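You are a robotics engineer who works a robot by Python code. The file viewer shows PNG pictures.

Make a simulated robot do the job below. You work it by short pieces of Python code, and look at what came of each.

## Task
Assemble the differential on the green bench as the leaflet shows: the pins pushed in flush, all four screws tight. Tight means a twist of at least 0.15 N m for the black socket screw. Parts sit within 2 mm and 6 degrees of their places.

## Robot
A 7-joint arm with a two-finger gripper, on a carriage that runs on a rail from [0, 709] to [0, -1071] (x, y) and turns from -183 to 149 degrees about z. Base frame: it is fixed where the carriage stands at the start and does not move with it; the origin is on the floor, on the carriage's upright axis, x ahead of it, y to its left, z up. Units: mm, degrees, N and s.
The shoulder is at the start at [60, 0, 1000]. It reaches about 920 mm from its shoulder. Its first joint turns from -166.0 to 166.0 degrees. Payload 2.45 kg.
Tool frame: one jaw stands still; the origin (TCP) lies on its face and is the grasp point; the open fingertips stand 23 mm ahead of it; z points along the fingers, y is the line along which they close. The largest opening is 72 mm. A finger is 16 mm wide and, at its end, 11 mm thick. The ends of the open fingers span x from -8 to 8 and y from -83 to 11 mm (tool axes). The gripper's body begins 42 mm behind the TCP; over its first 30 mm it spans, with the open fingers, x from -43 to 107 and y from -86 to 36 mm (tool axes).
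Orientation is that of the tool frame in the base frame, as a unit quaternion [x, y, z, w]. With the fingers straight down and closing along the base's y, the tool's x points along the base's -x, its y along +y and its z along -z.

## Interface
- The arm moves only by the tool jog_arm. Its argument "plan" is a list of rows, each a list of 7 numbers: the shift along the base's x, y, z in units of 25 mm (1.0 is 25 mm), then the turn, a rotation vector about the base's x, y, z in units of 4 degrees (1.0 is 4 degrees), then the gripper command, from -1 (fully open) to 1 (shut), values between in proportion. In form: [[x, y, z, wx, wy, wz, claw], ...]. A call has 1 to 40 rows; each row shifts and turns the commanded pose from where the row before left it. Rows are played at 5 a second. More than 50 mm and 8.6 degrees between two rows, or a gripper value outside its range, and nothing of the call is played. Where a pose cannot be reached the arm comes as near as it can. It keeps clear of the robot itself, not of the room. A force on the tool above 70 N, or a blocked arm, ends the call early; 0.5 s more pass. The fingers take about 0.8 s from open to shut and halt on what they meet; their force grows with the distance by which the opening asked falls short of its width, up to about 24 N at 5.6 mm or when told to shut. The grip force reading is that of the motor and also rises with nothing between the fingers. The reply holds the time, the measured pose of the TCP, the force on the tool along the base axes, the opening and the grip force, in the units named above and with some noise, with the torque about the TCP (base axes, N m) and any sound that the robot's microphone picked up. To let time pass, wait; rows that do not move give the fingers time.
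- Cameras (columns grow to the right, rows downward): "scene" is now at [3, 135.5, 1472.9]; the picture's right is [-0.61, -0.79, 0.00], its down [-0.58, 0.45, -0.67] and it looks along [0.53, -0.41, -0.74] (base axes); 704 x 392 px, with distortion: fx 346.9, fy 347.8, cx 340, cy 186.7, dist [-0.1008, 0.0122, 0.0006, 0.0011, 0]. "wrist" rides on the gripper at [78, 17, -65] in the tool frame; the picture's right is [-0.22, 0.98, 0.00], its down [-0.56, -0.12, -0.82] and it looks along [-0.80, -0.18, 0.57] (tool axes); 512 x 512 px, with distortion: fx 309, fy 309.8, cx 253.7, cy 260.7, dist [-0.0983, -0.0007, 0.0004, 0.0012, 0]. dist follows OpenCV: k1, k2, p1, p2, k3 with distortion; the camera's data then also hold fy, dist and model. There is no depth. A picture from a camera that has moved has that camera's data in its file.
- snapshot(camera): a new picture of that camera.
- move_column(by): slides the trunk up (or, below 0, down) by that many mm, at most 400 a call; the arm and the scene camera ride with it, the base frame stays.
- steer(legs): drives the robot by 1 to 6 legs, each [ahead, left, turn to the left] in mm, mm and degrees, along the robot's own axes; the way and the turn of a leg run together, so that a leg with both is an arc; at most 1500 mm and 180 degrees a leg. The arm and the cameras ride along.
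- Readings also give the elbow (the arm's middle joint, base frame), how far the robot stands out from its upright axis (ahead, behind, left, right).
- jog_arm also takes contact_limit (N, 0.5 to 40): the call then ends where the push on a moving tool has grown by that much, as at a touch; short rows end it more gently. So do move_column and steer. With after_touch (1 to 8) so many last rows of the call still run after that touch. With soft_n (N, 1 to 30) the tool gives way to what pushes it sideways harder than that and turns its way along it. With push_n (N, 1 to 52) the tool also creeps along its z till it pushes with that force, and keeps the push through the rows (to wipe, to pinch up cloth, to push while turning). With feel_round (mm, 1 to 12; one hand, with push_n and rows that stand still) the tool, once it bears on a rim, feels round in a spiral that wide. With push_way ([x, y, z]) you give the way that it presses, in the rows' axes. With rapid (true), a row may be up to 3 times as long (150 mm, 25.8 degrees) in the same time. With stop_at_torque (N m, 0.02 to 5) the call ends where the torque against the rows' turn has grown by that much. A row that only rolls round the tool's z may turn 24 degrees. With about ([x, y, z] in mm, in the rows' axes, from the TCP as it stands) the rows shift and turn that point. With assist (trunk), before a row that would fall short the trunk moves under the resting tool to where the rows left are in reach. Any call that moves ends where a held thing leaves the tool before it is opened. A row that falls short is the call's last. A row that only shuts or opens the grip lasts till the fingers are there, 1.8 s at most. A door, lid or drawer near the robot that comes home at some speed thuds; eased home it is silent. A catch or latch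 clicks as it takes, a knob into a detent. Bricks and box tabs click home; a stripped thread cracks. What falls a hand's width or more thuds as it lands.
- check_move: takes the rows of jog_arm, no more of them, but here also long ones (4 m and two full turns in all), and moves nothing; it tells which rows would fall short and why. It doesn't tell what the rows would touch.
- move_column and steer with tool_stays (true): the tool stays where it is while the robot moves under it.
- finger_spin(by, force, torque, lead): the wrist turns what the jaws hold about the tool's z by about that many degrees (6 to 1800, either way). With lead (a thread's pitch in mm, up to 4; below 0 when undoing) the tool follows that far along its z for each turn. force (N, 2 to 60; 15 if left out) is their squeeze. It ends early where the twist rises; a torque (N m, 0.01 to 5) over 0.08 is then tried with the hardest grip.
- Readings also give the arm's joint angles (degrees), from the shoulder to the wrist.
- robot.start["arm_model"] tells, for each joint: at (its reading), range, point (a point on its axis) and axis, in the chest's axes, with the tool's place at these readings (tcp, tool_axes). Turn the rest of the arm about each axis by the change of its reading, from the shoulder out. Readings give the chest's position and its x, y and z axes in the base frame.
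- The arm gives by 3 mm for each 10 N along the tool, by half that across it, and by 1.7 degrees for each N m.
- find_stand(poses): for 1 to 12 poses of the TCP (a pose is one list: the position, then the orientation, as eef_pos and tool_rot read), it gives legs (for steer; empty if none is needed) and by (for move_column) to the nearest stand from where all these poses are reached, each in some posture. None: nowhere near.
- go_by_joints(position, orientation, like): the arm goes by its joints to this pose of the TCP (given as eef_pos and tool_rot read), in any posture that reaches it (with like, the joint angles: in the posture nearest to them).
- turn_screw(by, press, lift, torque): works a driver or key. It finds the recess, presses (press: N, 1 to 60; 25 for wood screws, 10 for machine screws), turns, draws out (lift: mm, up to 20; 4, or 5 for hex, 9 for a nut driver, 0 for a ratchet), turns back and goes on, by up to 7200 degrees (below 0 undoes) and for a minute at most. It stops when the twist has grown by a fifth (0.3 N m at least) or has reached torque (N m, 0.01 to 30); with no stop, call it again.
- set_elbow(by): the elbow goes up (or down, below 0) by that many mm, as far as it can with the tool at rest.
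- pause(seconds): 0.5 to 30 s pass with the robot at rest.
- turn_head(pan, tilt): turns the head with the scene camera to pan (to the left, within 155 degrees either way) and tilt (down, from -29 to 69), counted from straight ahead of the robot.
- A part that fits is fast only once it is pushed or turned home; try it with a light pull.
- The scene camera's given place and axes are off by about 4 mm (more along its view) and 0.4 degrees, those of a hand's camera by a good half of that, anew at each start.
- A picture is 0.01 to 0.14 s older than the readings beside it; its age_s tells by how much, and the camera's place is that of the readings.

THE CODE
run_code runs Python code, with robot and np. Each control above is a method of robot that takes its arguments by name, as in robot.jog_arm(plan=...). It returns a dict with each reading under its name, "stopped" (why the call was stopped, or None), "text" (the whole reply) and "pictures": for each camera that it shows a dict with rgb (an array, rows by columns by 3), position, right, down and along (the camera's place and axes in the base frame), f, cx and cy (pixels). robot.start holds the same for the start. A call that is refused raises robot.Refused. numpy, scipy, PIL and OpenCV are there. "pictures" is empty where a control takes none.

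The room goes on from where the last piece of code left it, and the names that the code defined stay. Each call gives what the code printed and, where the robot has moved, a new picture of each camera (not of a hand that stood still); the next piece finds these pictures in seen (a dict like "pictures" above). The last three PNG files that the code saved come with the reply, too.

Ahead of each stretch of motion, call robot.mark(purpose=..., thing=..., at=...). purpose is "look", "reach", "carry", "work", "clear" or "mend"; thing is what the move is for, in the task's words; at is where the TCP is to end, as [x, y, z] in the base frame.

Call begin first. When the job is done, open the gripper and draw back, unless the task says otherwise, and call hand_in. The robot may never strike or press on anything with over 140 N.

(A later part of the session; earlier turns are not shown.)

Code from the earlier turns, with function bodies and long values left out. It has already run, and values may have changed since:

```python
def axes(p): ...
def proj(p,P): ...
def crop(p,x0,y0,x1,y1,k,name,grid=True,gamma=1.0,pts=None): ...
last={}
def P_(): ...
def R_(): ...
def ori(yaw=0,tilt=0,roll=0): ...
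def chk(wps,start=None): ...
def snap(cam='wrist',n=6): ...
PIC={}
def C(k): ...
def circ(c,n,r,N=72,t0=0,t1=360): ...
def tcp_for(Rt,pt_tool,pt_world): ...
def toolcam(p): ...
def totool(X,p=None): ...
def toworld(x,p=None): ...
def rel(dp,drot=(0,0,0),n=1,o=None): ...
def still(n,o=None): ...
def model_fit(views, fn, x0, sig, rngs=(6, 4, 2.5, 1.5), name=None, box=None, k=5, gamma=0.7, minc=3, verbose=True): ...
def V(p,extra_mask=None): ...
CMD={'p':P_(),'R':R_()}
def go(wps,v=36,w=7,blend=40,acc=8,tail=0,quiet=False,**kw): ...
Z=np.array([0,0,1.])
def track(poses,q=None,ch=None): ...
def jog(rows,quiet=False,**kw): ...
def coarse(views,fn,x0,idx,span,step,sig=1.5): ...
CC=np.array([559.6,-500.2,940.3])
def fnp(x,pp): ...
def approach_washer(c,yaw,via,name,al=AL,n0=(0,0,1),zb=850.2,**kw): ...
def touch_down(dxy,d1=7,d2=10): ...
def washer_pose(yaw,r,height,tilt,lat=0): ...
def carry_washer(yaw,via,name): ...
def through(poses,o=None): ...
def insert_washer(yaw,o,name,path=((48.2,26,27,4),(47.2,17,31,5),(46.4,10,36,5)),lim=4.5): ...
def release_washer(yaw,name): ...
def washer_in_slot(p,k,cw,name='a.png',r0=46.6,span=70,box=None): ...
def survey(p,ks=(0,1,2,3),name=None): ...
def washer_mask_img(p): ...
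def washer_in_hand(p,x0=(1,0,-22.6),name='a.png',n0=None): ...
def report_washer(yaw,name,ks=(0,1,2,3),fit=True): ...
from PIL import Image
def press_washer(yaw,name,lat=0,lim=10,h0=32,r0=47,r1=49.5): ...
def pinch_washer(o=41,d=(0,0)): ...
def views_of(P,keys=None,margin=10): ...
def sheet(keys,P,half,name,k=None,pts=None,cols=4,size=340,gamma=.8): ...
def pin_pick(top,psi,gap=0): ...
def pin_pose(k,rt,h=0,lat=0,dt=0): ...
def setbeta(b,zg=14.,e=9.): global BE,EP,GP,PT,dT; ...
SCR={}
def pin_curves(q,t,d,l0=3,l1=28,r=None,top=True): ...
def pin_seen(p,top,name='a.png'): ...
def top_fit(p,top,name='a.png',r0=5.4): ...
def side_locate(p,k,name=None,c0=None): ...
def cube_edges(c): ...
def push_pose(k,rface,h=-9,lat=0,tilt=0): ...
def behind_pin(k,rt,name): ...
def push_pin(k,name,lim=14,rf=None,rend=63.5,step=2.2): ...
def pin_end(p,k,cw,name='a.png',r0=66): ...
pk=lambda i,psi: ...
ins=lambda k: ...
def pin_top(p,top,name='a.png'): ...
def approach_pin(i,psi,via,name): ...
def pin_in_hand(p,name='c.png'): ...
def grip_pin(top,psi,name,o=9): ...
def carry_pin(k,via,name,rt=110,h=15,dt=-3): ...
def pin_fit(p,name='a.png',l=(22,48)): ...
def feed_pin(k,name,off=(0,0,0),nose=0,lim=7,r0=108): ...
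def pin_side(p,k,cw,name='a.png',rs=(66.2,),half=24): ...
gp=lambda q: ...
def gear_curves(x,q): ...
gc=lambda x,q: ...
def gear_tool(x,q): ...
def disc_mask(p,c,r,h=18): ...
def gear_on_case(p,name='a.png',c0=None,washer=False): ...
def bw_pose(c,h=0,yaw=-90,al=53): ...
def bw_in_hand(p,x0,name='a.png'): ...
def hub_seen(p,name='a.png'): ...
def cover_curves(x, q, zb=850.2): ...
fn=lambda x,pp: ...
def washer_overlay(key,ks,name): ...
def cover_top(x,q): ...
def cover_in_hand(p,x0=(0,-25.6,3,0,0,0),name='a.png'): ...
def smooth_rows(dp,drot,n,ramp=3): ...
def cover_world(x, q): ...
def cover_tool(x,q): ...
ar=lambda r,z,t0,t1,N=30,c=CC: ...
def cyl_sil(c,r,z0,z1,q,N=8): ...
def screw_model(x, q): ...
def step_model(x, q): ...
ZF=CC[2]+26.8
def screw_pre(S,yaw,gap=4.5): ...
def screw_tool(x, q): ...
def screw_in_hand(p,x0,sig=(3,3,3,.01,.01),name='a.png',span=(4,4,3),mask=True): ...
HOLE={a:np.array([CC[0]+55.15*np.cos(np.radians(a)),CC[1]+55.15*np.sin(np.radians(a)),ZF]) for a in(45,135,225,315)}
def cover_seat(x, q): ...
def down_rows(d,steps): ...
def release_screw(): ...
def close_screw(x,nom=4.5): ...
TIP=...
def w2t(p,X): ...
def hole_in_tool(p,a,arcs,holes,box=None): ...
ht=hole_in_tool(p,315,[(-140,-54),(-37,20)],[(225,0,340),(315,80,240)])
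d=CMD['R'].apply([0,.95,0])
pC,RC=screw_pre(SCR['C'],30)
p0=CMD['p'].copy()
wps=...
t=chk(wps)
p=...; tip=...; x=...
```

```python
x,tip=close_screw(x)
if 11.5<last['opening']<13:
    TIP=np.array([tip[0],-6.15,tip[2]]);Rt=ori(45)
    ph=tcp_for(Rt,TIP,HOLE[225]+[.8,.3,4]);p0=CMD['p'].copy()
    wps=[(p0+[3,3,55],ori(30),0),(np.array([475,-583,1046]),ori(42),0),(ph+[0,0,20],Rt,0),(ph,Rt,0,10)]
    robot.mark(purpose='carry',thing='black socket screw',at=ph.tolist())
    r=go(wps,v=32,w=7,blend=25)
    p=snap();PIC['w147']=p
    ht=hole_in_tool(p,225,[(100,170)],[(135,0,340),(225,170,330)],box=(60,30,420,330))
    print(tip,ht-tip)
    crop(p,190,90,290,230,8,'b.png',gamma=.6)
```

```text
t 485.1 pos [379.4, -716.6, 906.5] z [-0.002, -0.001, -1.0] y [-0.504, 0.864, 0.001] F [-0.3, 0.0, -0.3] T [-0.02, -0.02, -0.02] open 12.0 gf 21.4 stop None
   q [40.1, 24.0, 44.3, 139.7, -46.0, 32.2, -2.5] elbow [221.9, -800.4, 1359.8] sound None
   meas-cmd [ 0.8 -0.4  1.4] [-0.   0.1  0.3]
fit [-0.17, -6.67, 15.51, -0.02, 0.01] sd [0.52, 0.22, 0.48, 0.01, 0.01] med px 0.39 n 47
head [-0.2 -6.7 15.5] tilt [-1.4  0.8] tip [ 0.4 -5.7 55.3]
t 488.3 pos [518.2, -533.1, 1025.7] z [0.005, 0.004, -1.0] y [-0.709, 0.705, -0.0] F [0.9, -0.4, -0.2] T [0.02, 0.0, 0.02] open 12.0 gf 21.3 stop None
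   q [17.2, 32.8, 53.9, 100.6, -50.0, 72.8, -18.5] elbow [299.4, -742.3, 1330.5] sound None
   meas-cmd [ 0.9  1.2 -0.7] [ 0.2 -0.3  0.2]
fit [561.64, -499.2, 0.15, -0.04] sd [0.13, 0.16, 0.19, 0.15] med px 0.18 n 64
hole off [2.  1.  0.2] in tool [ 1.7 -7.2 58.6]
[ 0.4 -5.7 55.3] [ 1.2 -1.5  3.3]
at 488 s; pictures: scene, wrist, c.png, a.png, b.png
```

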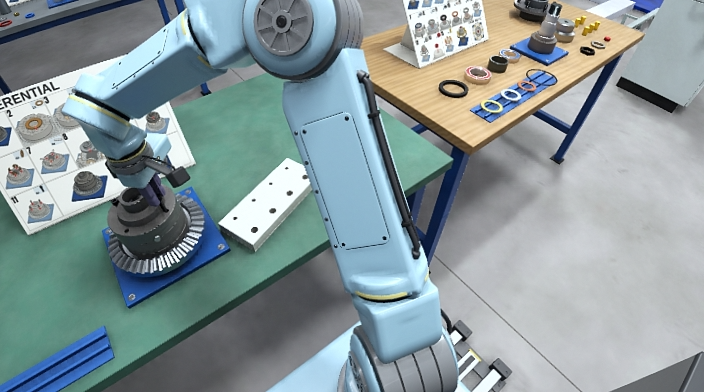

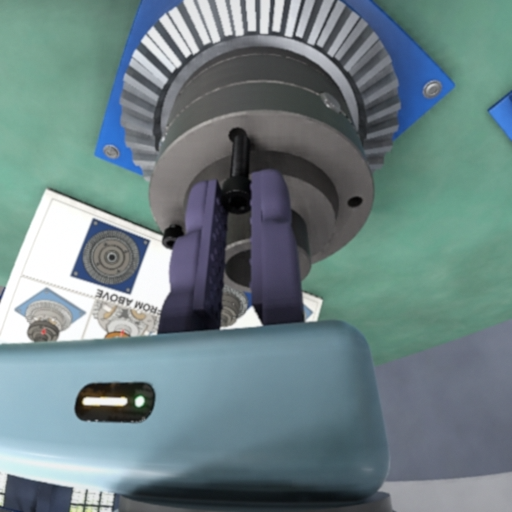

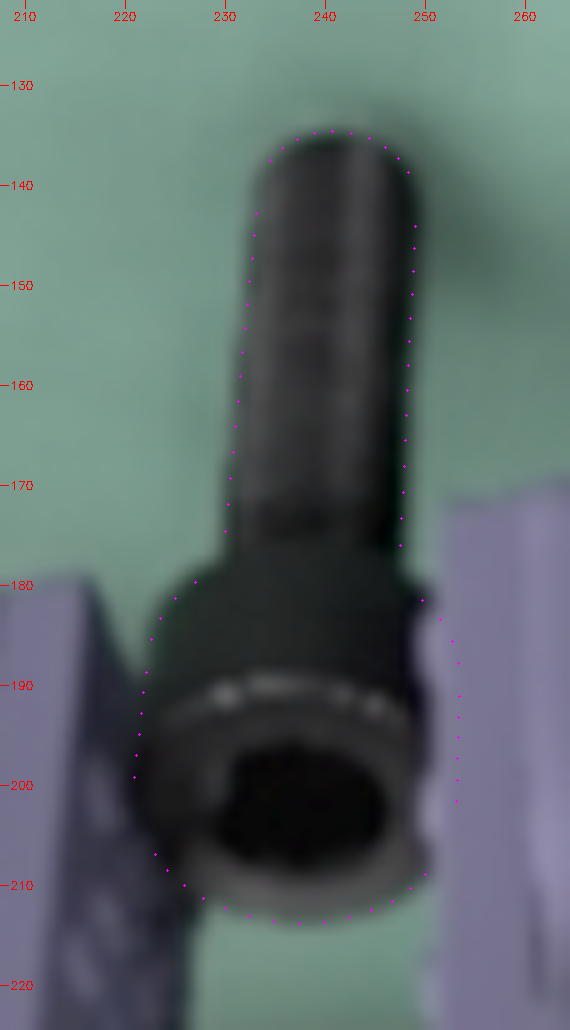

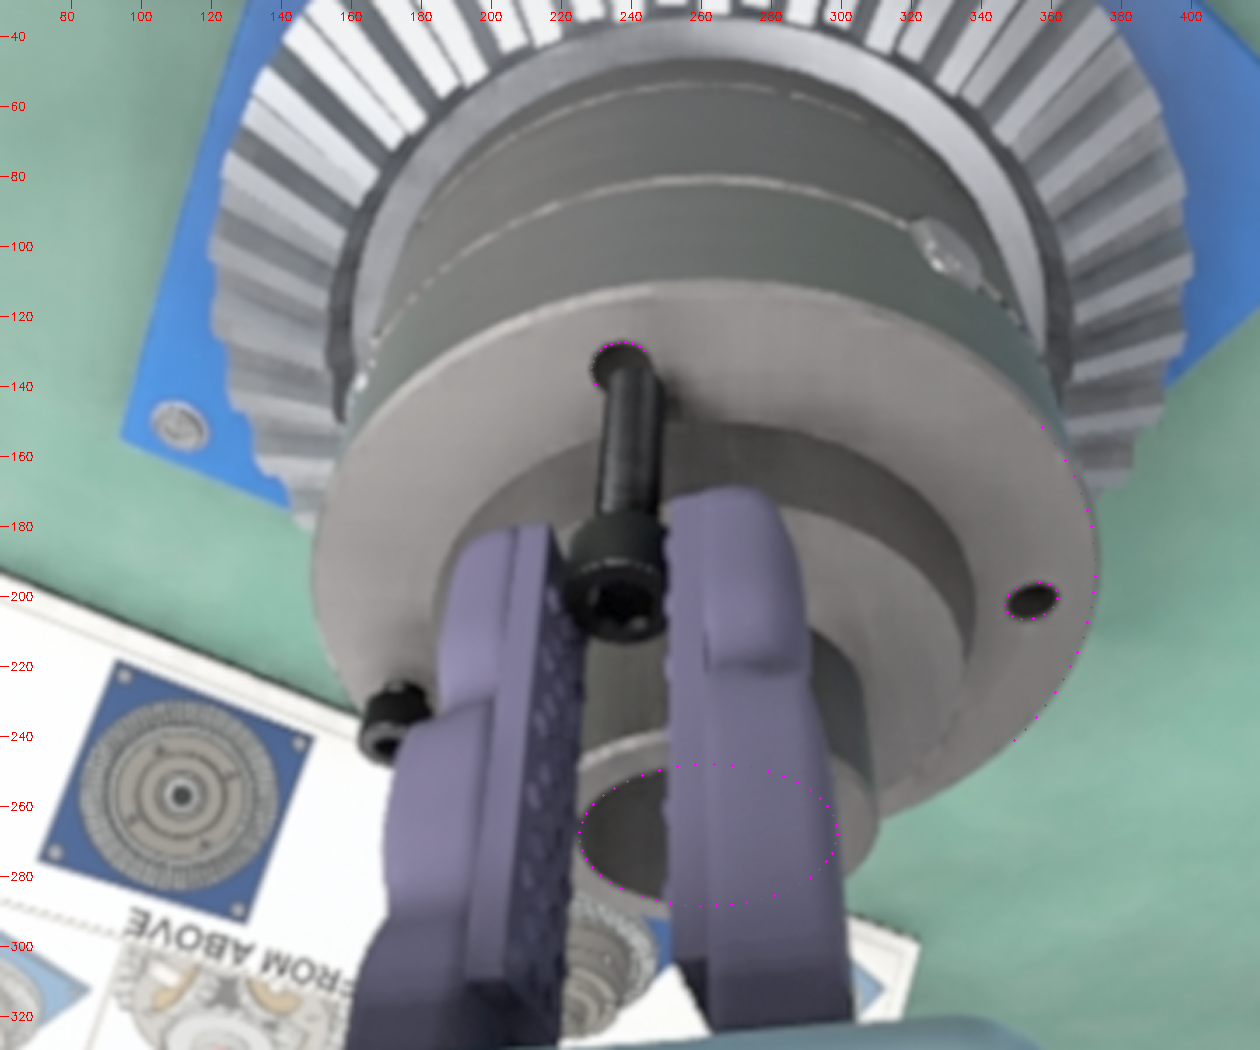

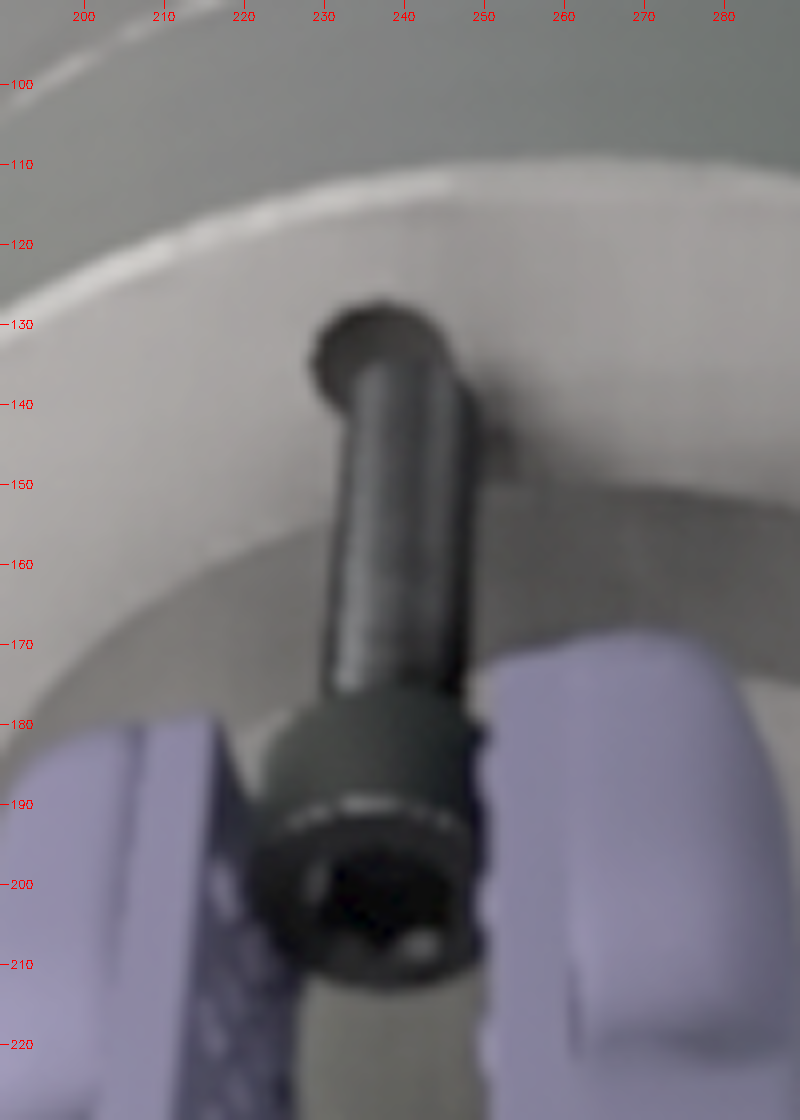

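```python
d=CMD['R'].apply([.6,-1.2,0])
robot.mark(purpose='carry',thing='black socket screw',at=(CMD['p']+d+[0,0,-30]).tolist())
r=jog(down_rows(d,[1,1.5,1.5,1.5,2,3,4,4,4,3,2.5,2,2,2]),contact_limit=3)
p=snap();PIC['w148']=p
print('tip h',toworld(TIP)-HOLE[225])
crop(p,190,90,290,230,8,'a.png',gamma=.6)
q=V(PIC['w147']);c=np.array([561.64,-499.2,CC[2]+.15])
pts=np.vstack([circ(c+[-66.2,0,0],[1,0,0],7,24),ar(66.2,0,160,200,30,c)])
crop(q,310,80,350,125,20,'b.png',gamma=.7,pts=proj(q,pts))
crop(q,310,80,350,125,20,'c.png',gamma=.7,pts=proj(q,circ(c+[-67.7,0,0],[1,0,0],6.3,24)))
```

```text
t 491.7 pos [518.7, -533.7, 995.7] z [0.006, 0.002, -1.0] y [-0.709, 0.705, -0.002] F [0.9, 0.0, 0.0] T [-0.06, 0.0, -0.03] open 12.0 gf 21.6 stop stopped in row 14: the force on the tool changed by as much as was asked; the commanded pose now lies on the row's line, as far along as the tool got
   q [17.0, 35.3, 53.4, 103.3, -51.9, 68.4, -14.3] elbow [309.7, -743.9, 1315.9] sound None
   meas-cmd [0.9 1.8 0. ] [ 0.1 -0.3  0.2]
tip h [  2.5   1.  -26.7]
at 492 s; pictures: scene, wrist, a.png, b.png, c.png
```

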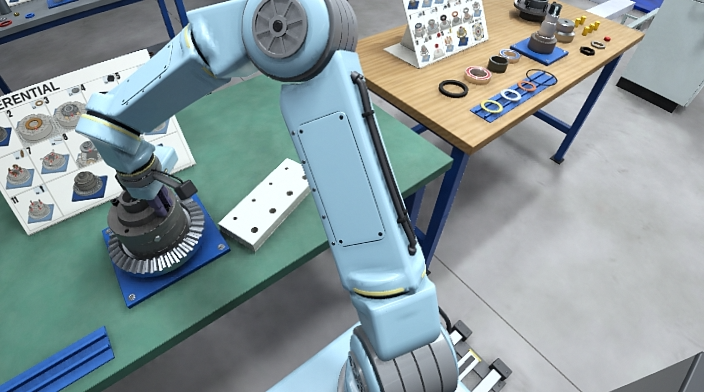

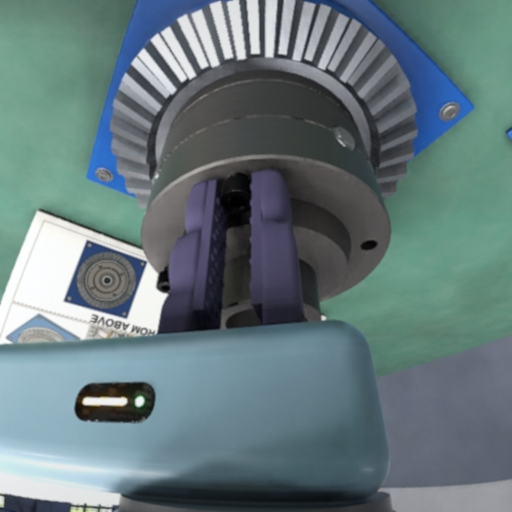

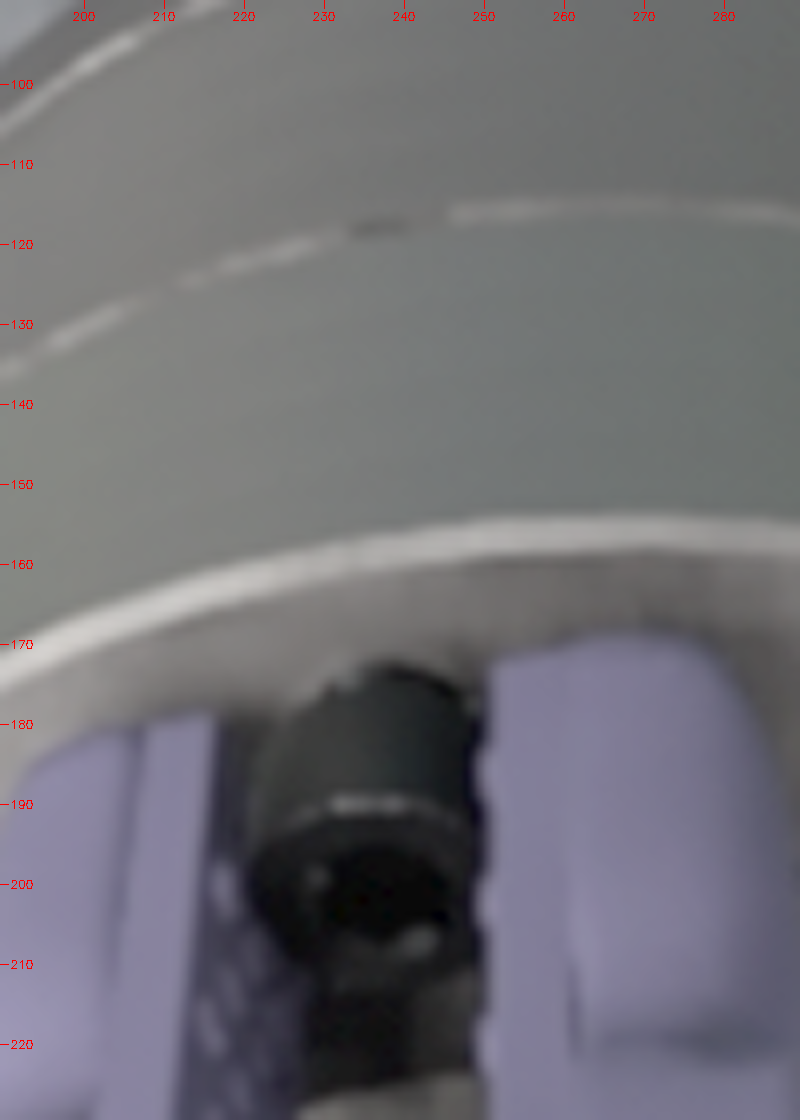

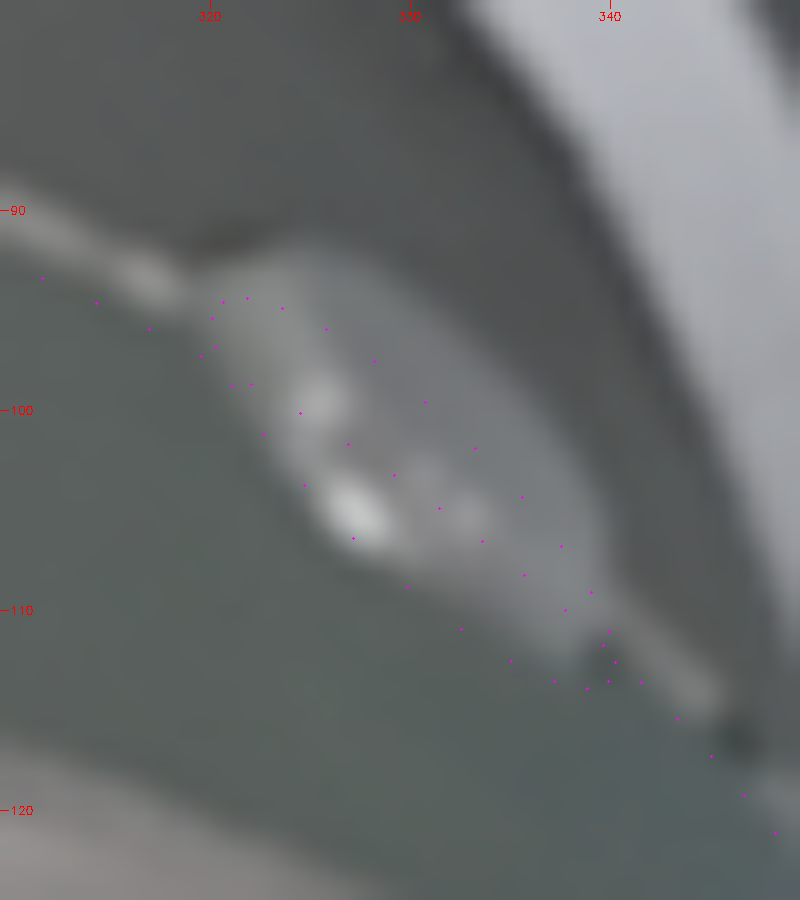

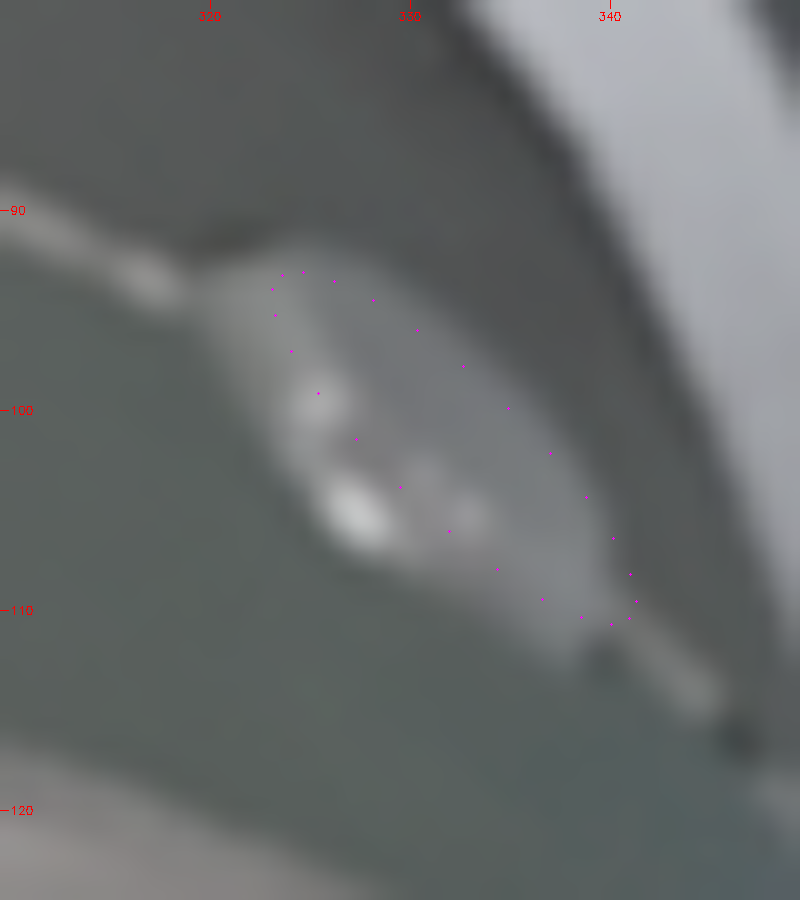

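```python
sheet(['w139','w140'],CC+[66.2,0,0],14,'b1.png',cols=4,size=380,gamma=.6,pts=circ(CC+[66.2,0,0],[1,0,0],7,24))
sheet(['w148','w147','w146'],CC+[-66.2,0,0],14,'b2.png',cols=4,size=380,gamma=.6,pts=circ(CC+[-66.2,0,0],[1,0,0],7,24))
sheet(['w148','w147','w146'],CC+[0,-66.2,0],14,'b3.png',cols=4,size=380,gamma=.6,pts=circ(CC+[0,-66.2,0],[0,1,0],7,24))
Image.fromarray(np.vstack([np.array(Image.open(f'b{i}.png')) for i in(1,2,3)])).save('a.png')
import os
for i in(1,2,3): os.remove(f'b{i}.png')
```

```text
at 492 s; pictures: a.png
```

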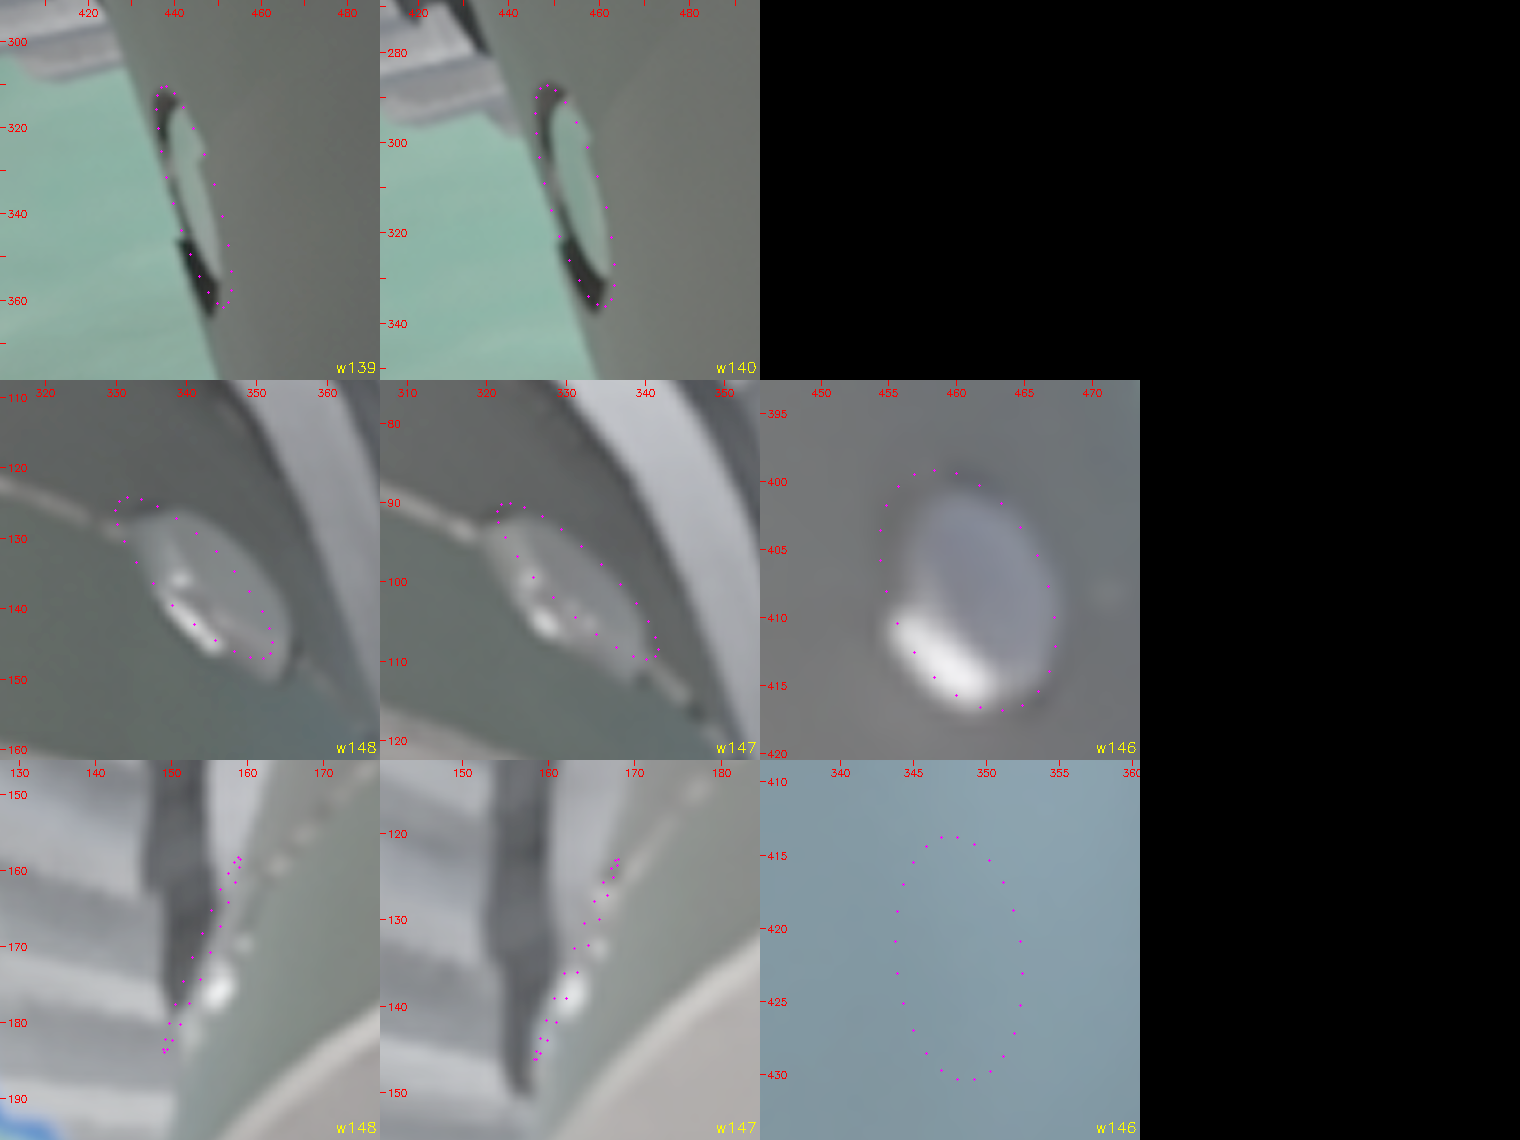

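```python
CMD['p']=CMD['p']+[.7,1.0,0]
CO=np.array([1.6,.5,0])
def pp(r_,h=-3,tilt=8):
    Rt=ori(0,tilt);return tcp_for(Rt,(-8,0,23),CC+CO+[-r_,0,h]),Rt
release_screw()
p0=CMD['p'].copy();pa,Ra=pp(74)
wps=[(p0+[-22,-22,8],ori(43),18),(np.array([476,-522,985]),ori(15,5),0),(pa,Ra,0,14)]
robot.mark(purpose='reach',thing='pin',at=pa.tolist())
r=go(wps,v=20,w=7,blend=15)
p=snap();PIC['w149']=p
print(toworld((-8,0,23))-CC)
crop(p,180,100,330,260,6,'a.png',gamma=.7)
```

```text
t 495.4 pos [473.6, -500.9, 960.1] z [0.14, -0.004, -0.99] y [0.002, 1.0, -0.004] F [-0.2, 0.8, 0.0] T [0.01, 0.03, 0.02] open 0.0 gf 18.5 stop None
   q [4.5, 28.6, 41.3, 115.8, -48.8, 47.2, 47.5] elbow [280.6, -691.1, 1345.8] sound None
   meas-cmd [-2.5 -1.2  1.1] [-0.2 -0.  -0.1]
[-74.9  -0.8  -1.9]
at 495 s; pictures: scene, wrist, a.png
```

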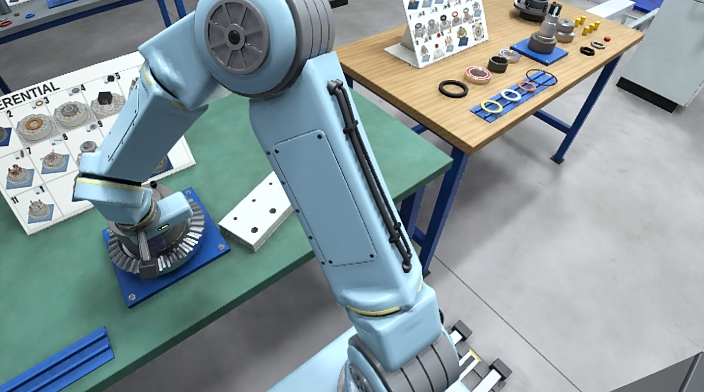

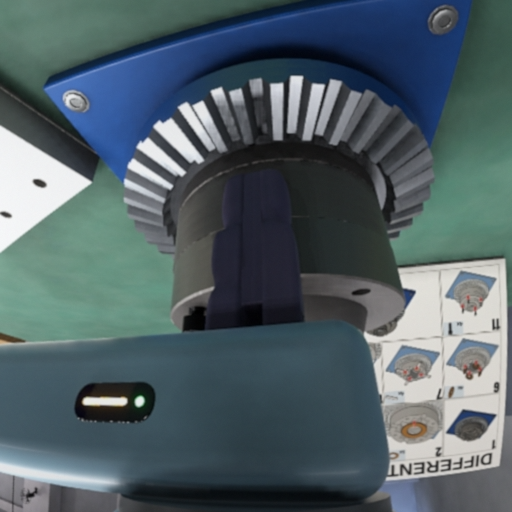

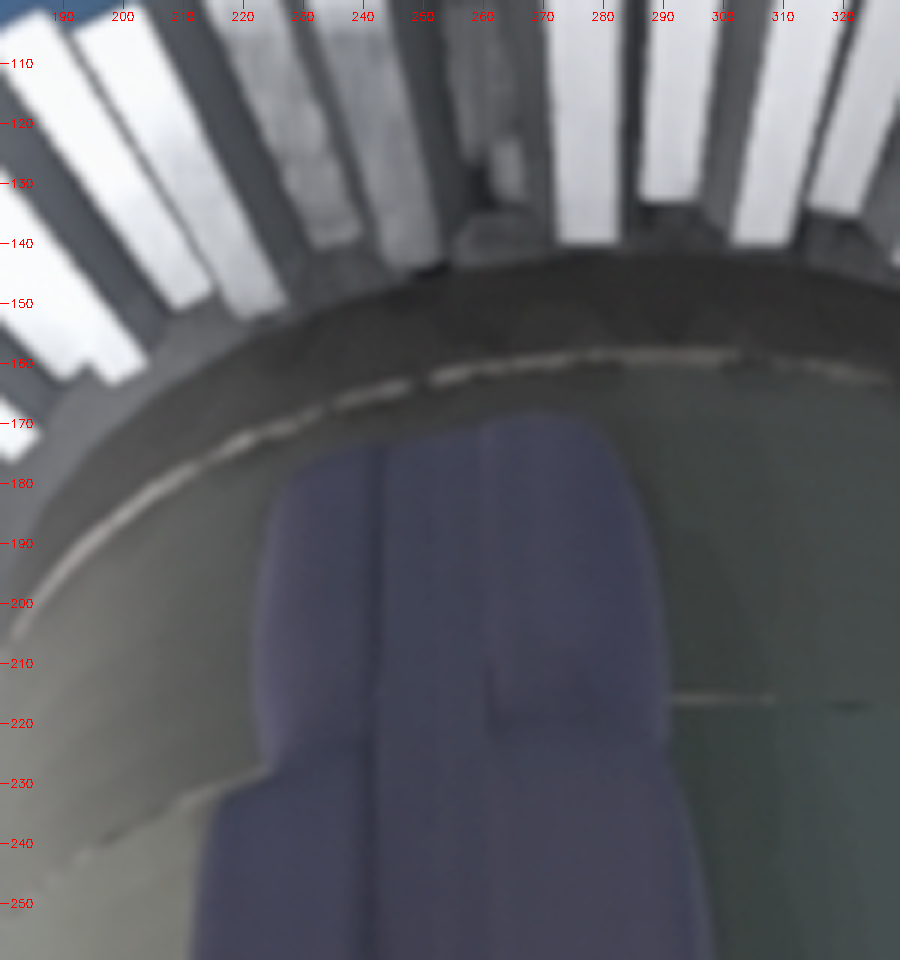

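```python
robot.mark(purpose='work',thing='pin',at=pp(66.2)[0].tolist())
r=jog(rel((3,0,-.5),o=0)+rel((11,0,0),n=7,o=0),contact_limit=15)
p=snap();PIC['w150']=p
print(toworld((-8,0,23))-CC, R_().inv().apply(last['ft_force']),R_().inv().apply(last['torque']))
q=V(p);q['arcs']=[];q['holes']=[(135,0,340)]
def wall_model(x,q):
    c=np.array([x[0],x[1],0.]);cs=cyl_sil(c,66.2,CC[2]-18+x[2],CC[2]+24+x[2],q,14)[0]
    a=lambda r,z,t0,t1,N=20:np.array([c+[r*np.cos(t),r*np.sin(t),z] for t in np.radians(np.linspace(t0,t1,N))])
    cs+=[(a(66.2,ZF-.8+x[2],135,165),0),(circ(c+[-39,39,ZF+x[2]],Z,4.3,16),0)];return cs
x=coarse([q],wall_model,[CC[0]+1,CC[1],0],[0,1,2],(3,3,3),.5);x=model_fit([q],wall_model,x,[3,3,3],rngs=(3,2,1.5),name='a.png',k=4)
print('wall point in tool',w2t(p,[x[0]-66.2,x[1],CC[2]+x[2]]))
```

```text
t 497.2 pos [484.9, -499.1, 958.1] z [0.13, 0.0, -0.992] y [-0.002, 1.0, -0.0] F [-11.3, 0.3, 1.5] T [-0.01, 0.27, 0.08] open 0.0 gf 17.9 stop None
   q [4.4, 30.2, 40.9, 113.5, -48.8, 48.8, 45.4] elbow [290.8, -690.0, 1338.9] sound None
   meas-cmd [-5.2  0.6 -0.4] [-0.   0.5  0.1]
[-63.8   1.1  -4. ] [11.   0.3 -3. ] [-0.   0.3 -0.1]
fit [561.23, -499.64, 0.72] sd [0.23, 0.09, 0.13] med px 0.24 n 62
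wall point in tool [-8.1 -1.2 17.9]
at 497 s; pictures: scene, wrist, a.png
```

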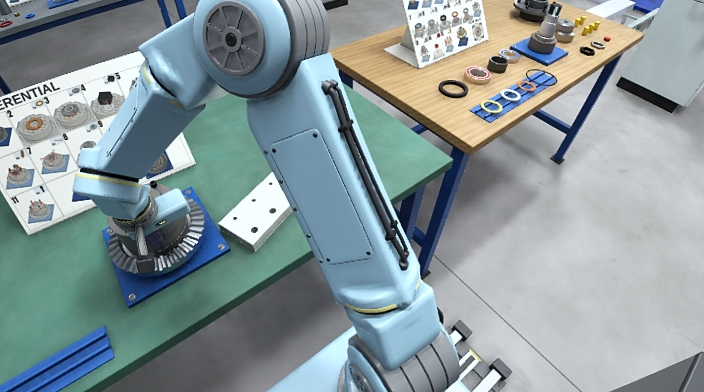

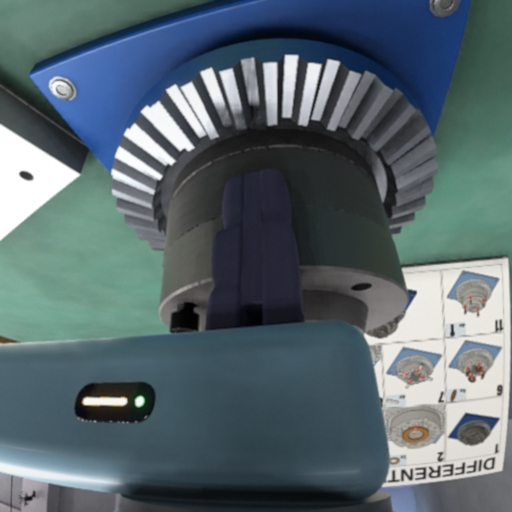

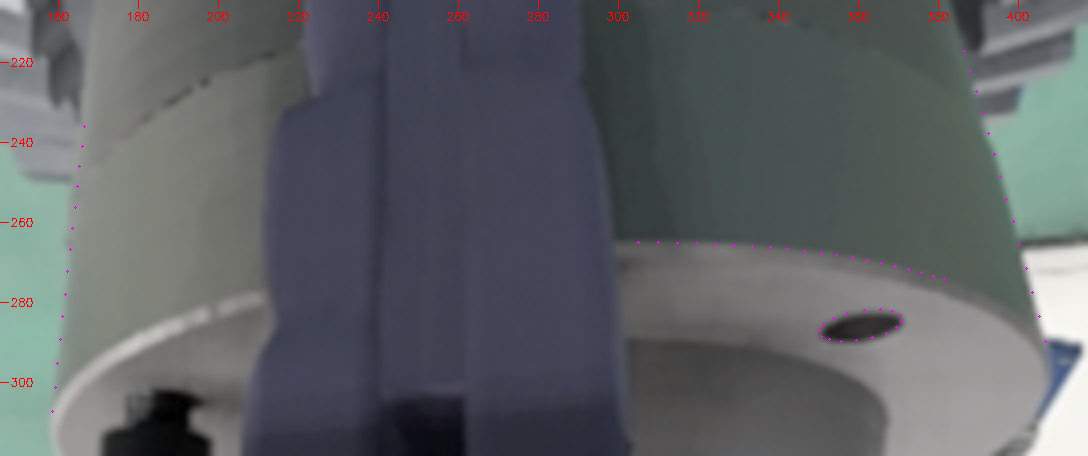

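```python
xs=[]
for k in['w93','w99','w100','w106','w145','s135']:
    if k[0]=='s':continue
    vs=[V(PIC[k])];u=proj(vs[0],[382.2,-861.8,880])
    if not(15<u[0]<500 and 15<u[1]<500): continue
    x=coarse(vs,screw_model,[382.2,-861.8,890.1,6.25,8,3.65,850.4],[0,1],(5,5),.5)
    x=model_fit(vs,screw_model,x,[3,3,.3,.1,.1,.1,.1],rngs=(3,2,1.5));xs.append(x[:2])
SCR['D']=np.r_[np.mean(xs,0),890.1];print(SCR['D'])
CMD['p']=CMD['p']+[-.9,-.3,.3]
pD,RD=screw_pre(SCR['D'],-35);pD[2]-=1.;p0=CMD['p'].copy()
wps=[(p0+[-30,-4,6],ori(0,8),0),(np.array([415,-680,985]),ori(-15),22),(pD+[3,14,62],RD,22),(pD+[0,0,22],RD,22),(pD,RD,22,12)]
track([w[:2] for w in wps]);t=chk(wps);print(t)
if 'every row' in t and np.ptp(xs,axis=0).max()<4:
    robot.mark(purpose='reach',thing='black socket screw',at=pD.tolist())
    r=go(wps,v=34,w=8,blend=18)
    p=snap();PIC['w151']=p
    e=w2t(p,SCR['D']);print(e,totool(SCR['D']))
    x,tip=screw_in_hand(p,(e+totool(SCR['D']))/2,sig=(3,3,.2,.01,.01),span=(4,4,0))
```

```text
fit [382.26, -863.03, 890.0, 6.16, 7.97, 3.59, 850.4] sd [0.24, 0.31, 0.22, 0.08, 0.1, 0.07, 0.1] med px 0.15 n 58
fit [382.41, -862.59, 889.88, 6.15, 7.98, 3.56, 850.41] sd [0.22, 0.2, 0.22, 0.07, 0.1, 0.08, 0.1] med px 0.15 n 58
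fit [383.59, -862.97, 889.92, 6.15, 7.97, 3.57, 850.41] sd [0.26, 0.22, 0.22, 0.07, 0.1, 0.07, 0.1] med px 0.15 n 58
fit [381.27, -862.3, 889.91, 6.19, 7.99, 3.59, 850.41] sd [0.23, 0.12, 0.22, 0.07, 0.1, 0.07, 0.1] med px 0.14 n 58
[ 382.4 -862.7  890.1]
[ 459. -504.  965.] [  4.  26.  41. 118. -46.  46.  47.] err 0.0 elbow [ 265. -690. 1353.] wrist [ 434. -504. 1145.]
[ 415 -680  985] [ 27.  14.  35. 128. -25.  47.  19.] err 0.0 elbow [ 183. -739. 1388.] wrist [ 415. -680. 1167.]
[ 392. -840.  967.] [ 40.  15.  20. 129. -19.  43.  10.] err 0.0 elbow [ 174. -779. 1384.] wrist [ 392. -840. 1149.]
[ 389. -854.  927.] [ 38.  20.  16. 131. -20.  35.  12.] err 0.0 elbow [ 201. -800. 1370.] wrist [ 389. -854. 1109.]
[ 389. -854.  905.] [ 37.  23.  14. 132. -20.  30.  15.] err 0.0 elbow [ 218. -807. 1361.] wrist [ 389. -854. 1087.]
every row is in reach
t 501.1 pos [388.4, -854.9, 902.5] z [-0.001, -0.002, -1.0] y [0.574, 0.819, -0.002] F [-0.5, 0.2, -0.2] T [0.0, 0.02, 0.01] open 22.0 gf 0.1 stop None
   q [49.7, 25.2, 29.5, 132.2, -34.8, 32.7, 27.8] elbow [205.8, -840.1, 1354.7] sound None
   meas-cmd [-0.2 -1.  -2.6] [-0.1  0.  -0. ]
[-0.  -9.1 13. ] [ 0.4 -9.8 12.4]
fit [-0.56, -10.61, 12.53, -0.0, 0.01] sd [0.23, 0.11, 0.19, 0.0, 0.01] med px 0.2 n 72
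head [ -0.6 -10.6  12.5] tilt [-0.3  0.4] tip [ -0.3 -10.4  52.3]
at 501 s; pictures: scene, wrist, a.png
```

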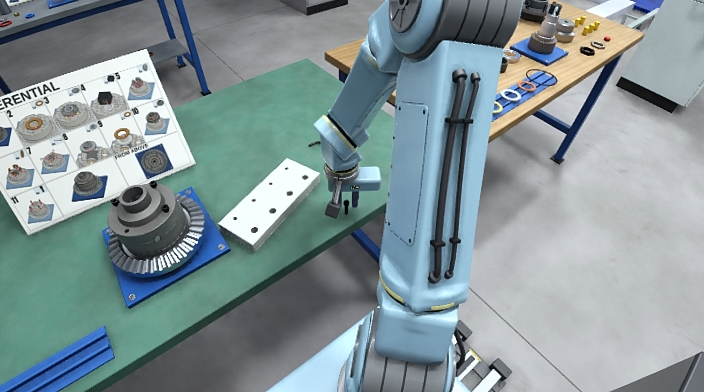

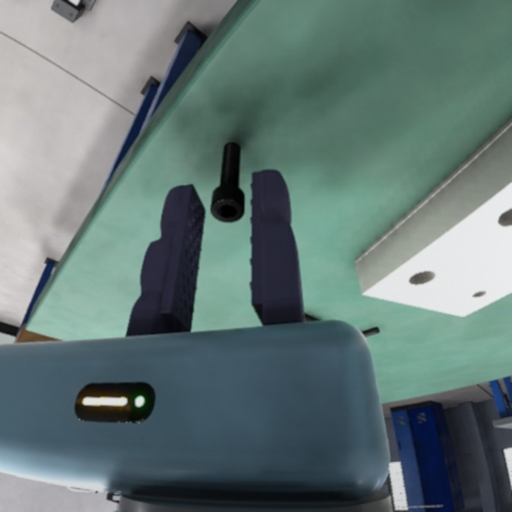

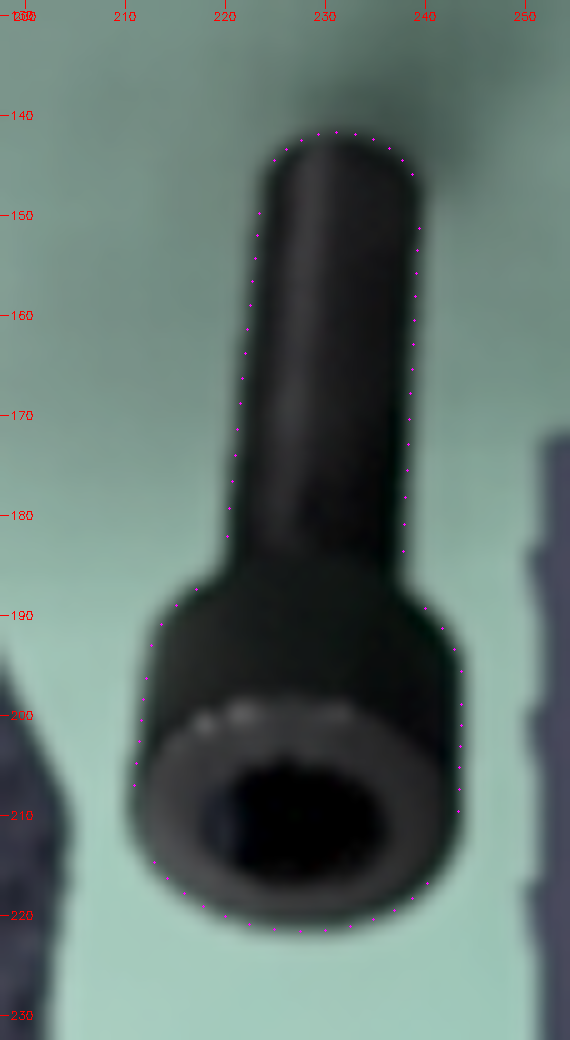

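```python
def close_screw(x,nom=4.5,dz=0):
    gap=-x[1]-6.55;d=CMD['R'].apply([.5*x[0],-(.5*gap+.5*nom),-dz])
    robot.mark(purpose='reach',thing='black socket screw',at=(CMD['p']+d).tolist())
    r=jog(rel(d*.6,o=19)+rel(d*.4,o=15.5)+still(1,12)+still(2,0))
    p=snap();z=(P_()[2]+(p['position'][2]-65))/2-890.1
    x,tip=screw_in_hand(p,(0,-6.55,z),sig=(3,.3,.6,.02,.02),span=(4,0,0),name='c.png');return x,tip
CMD['p']=CMD['p']+[0,-.3,-1.]
x,tip=close_screw(x,dz=1.2)
if 11.5<last['opening']<13:
    TIP=np.array([tip[0],-6.15,tip[2]]);Rt=ori(-45)
    ph=tcp_for(Rt,TIP,HOLE[135]+CO+[0,0,4]);p0=CMD['p'].copy()
    wps=[(p0+[3,8,60],ori(-35),0),(np.array([440,-640,1025]),ori(-40),0),(np.array([487,-500,1056]),ori(-45),0),(ph+[0,0,20],Rt,0),(ph,Rt,0,10)]
    robot.mark(purpose='carry',thing='black socket screw',at=ph.tolist())
    r=go(wps,v=34,w=7,blend=25)
    p=snap();PIC['w152']=p
    ht=hole_in_tool(p,135,[(10,80),(195,215)],[(135,80,240)],box=(60,30,420,330))
    print(tip,ht-tip)
    crop(p,140,70,290,230,7,'b.png',gamma=.6)
```

```text
t 502.6 pos [388.5, -858.3, 906.3] z [-0.001, -0.002, -1.0] y [0.574, 0.819, -0.002] F [0.4, 0.7, -0.1] T [0.02, -0.02, 0.0] open 11.8 gf 21.4 stop None
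   q [50.4, 25.1, 29.8, 131.8, -34.6, 33.2, 26.8] elbow [203.8, -840.1, 1355.5] sound None
   meas-cmd [ 2.2 -0.4  1. ] [-0.1  0.  -0. ]
fit [1.95, -6.3, 14.74, 0.02, 0.01] sd [0.45, 0.2, 0.45, 0.01, 0.01] med px 0.15 n 48
head [ 1.9 -6.3 14.7] tilt [0.9 0.6] tip [ 2.3 -6.9 54.5]
t 507.0 pos [528.7, -458.8, 1026.5] z [-0.002, -0.004, -1.0] y [0.703, 0.711, -0.004] F [0.0, 0.1, -0.4] T [0.02, -0.02, 0.03] open 11.8 gf 21.4 stop None
   q [-1.9, 33.5, 38.6, 91.4, -43.8, 74.8, 70.2] elbow [306.4, -668.2, 1322.3] sound None
   meas-cmd [ 0.5 -0.8  0.9] [-0.2  0.1  0.3]
fit [561.09, -500.57, 0.23, 0.12] sd [0.16, 0.18, 0.25, 0.19] med px 0.35 n 51
hole off [ 1.4 -0.5  0.2] in tool [ 2.  -7.4 58.6]
[ 2.3 -6.9 54.5] [-0.3 -0.4  4.1]
at 507 s; pictures: scene, wrist, c.png, a.png, b.png
```

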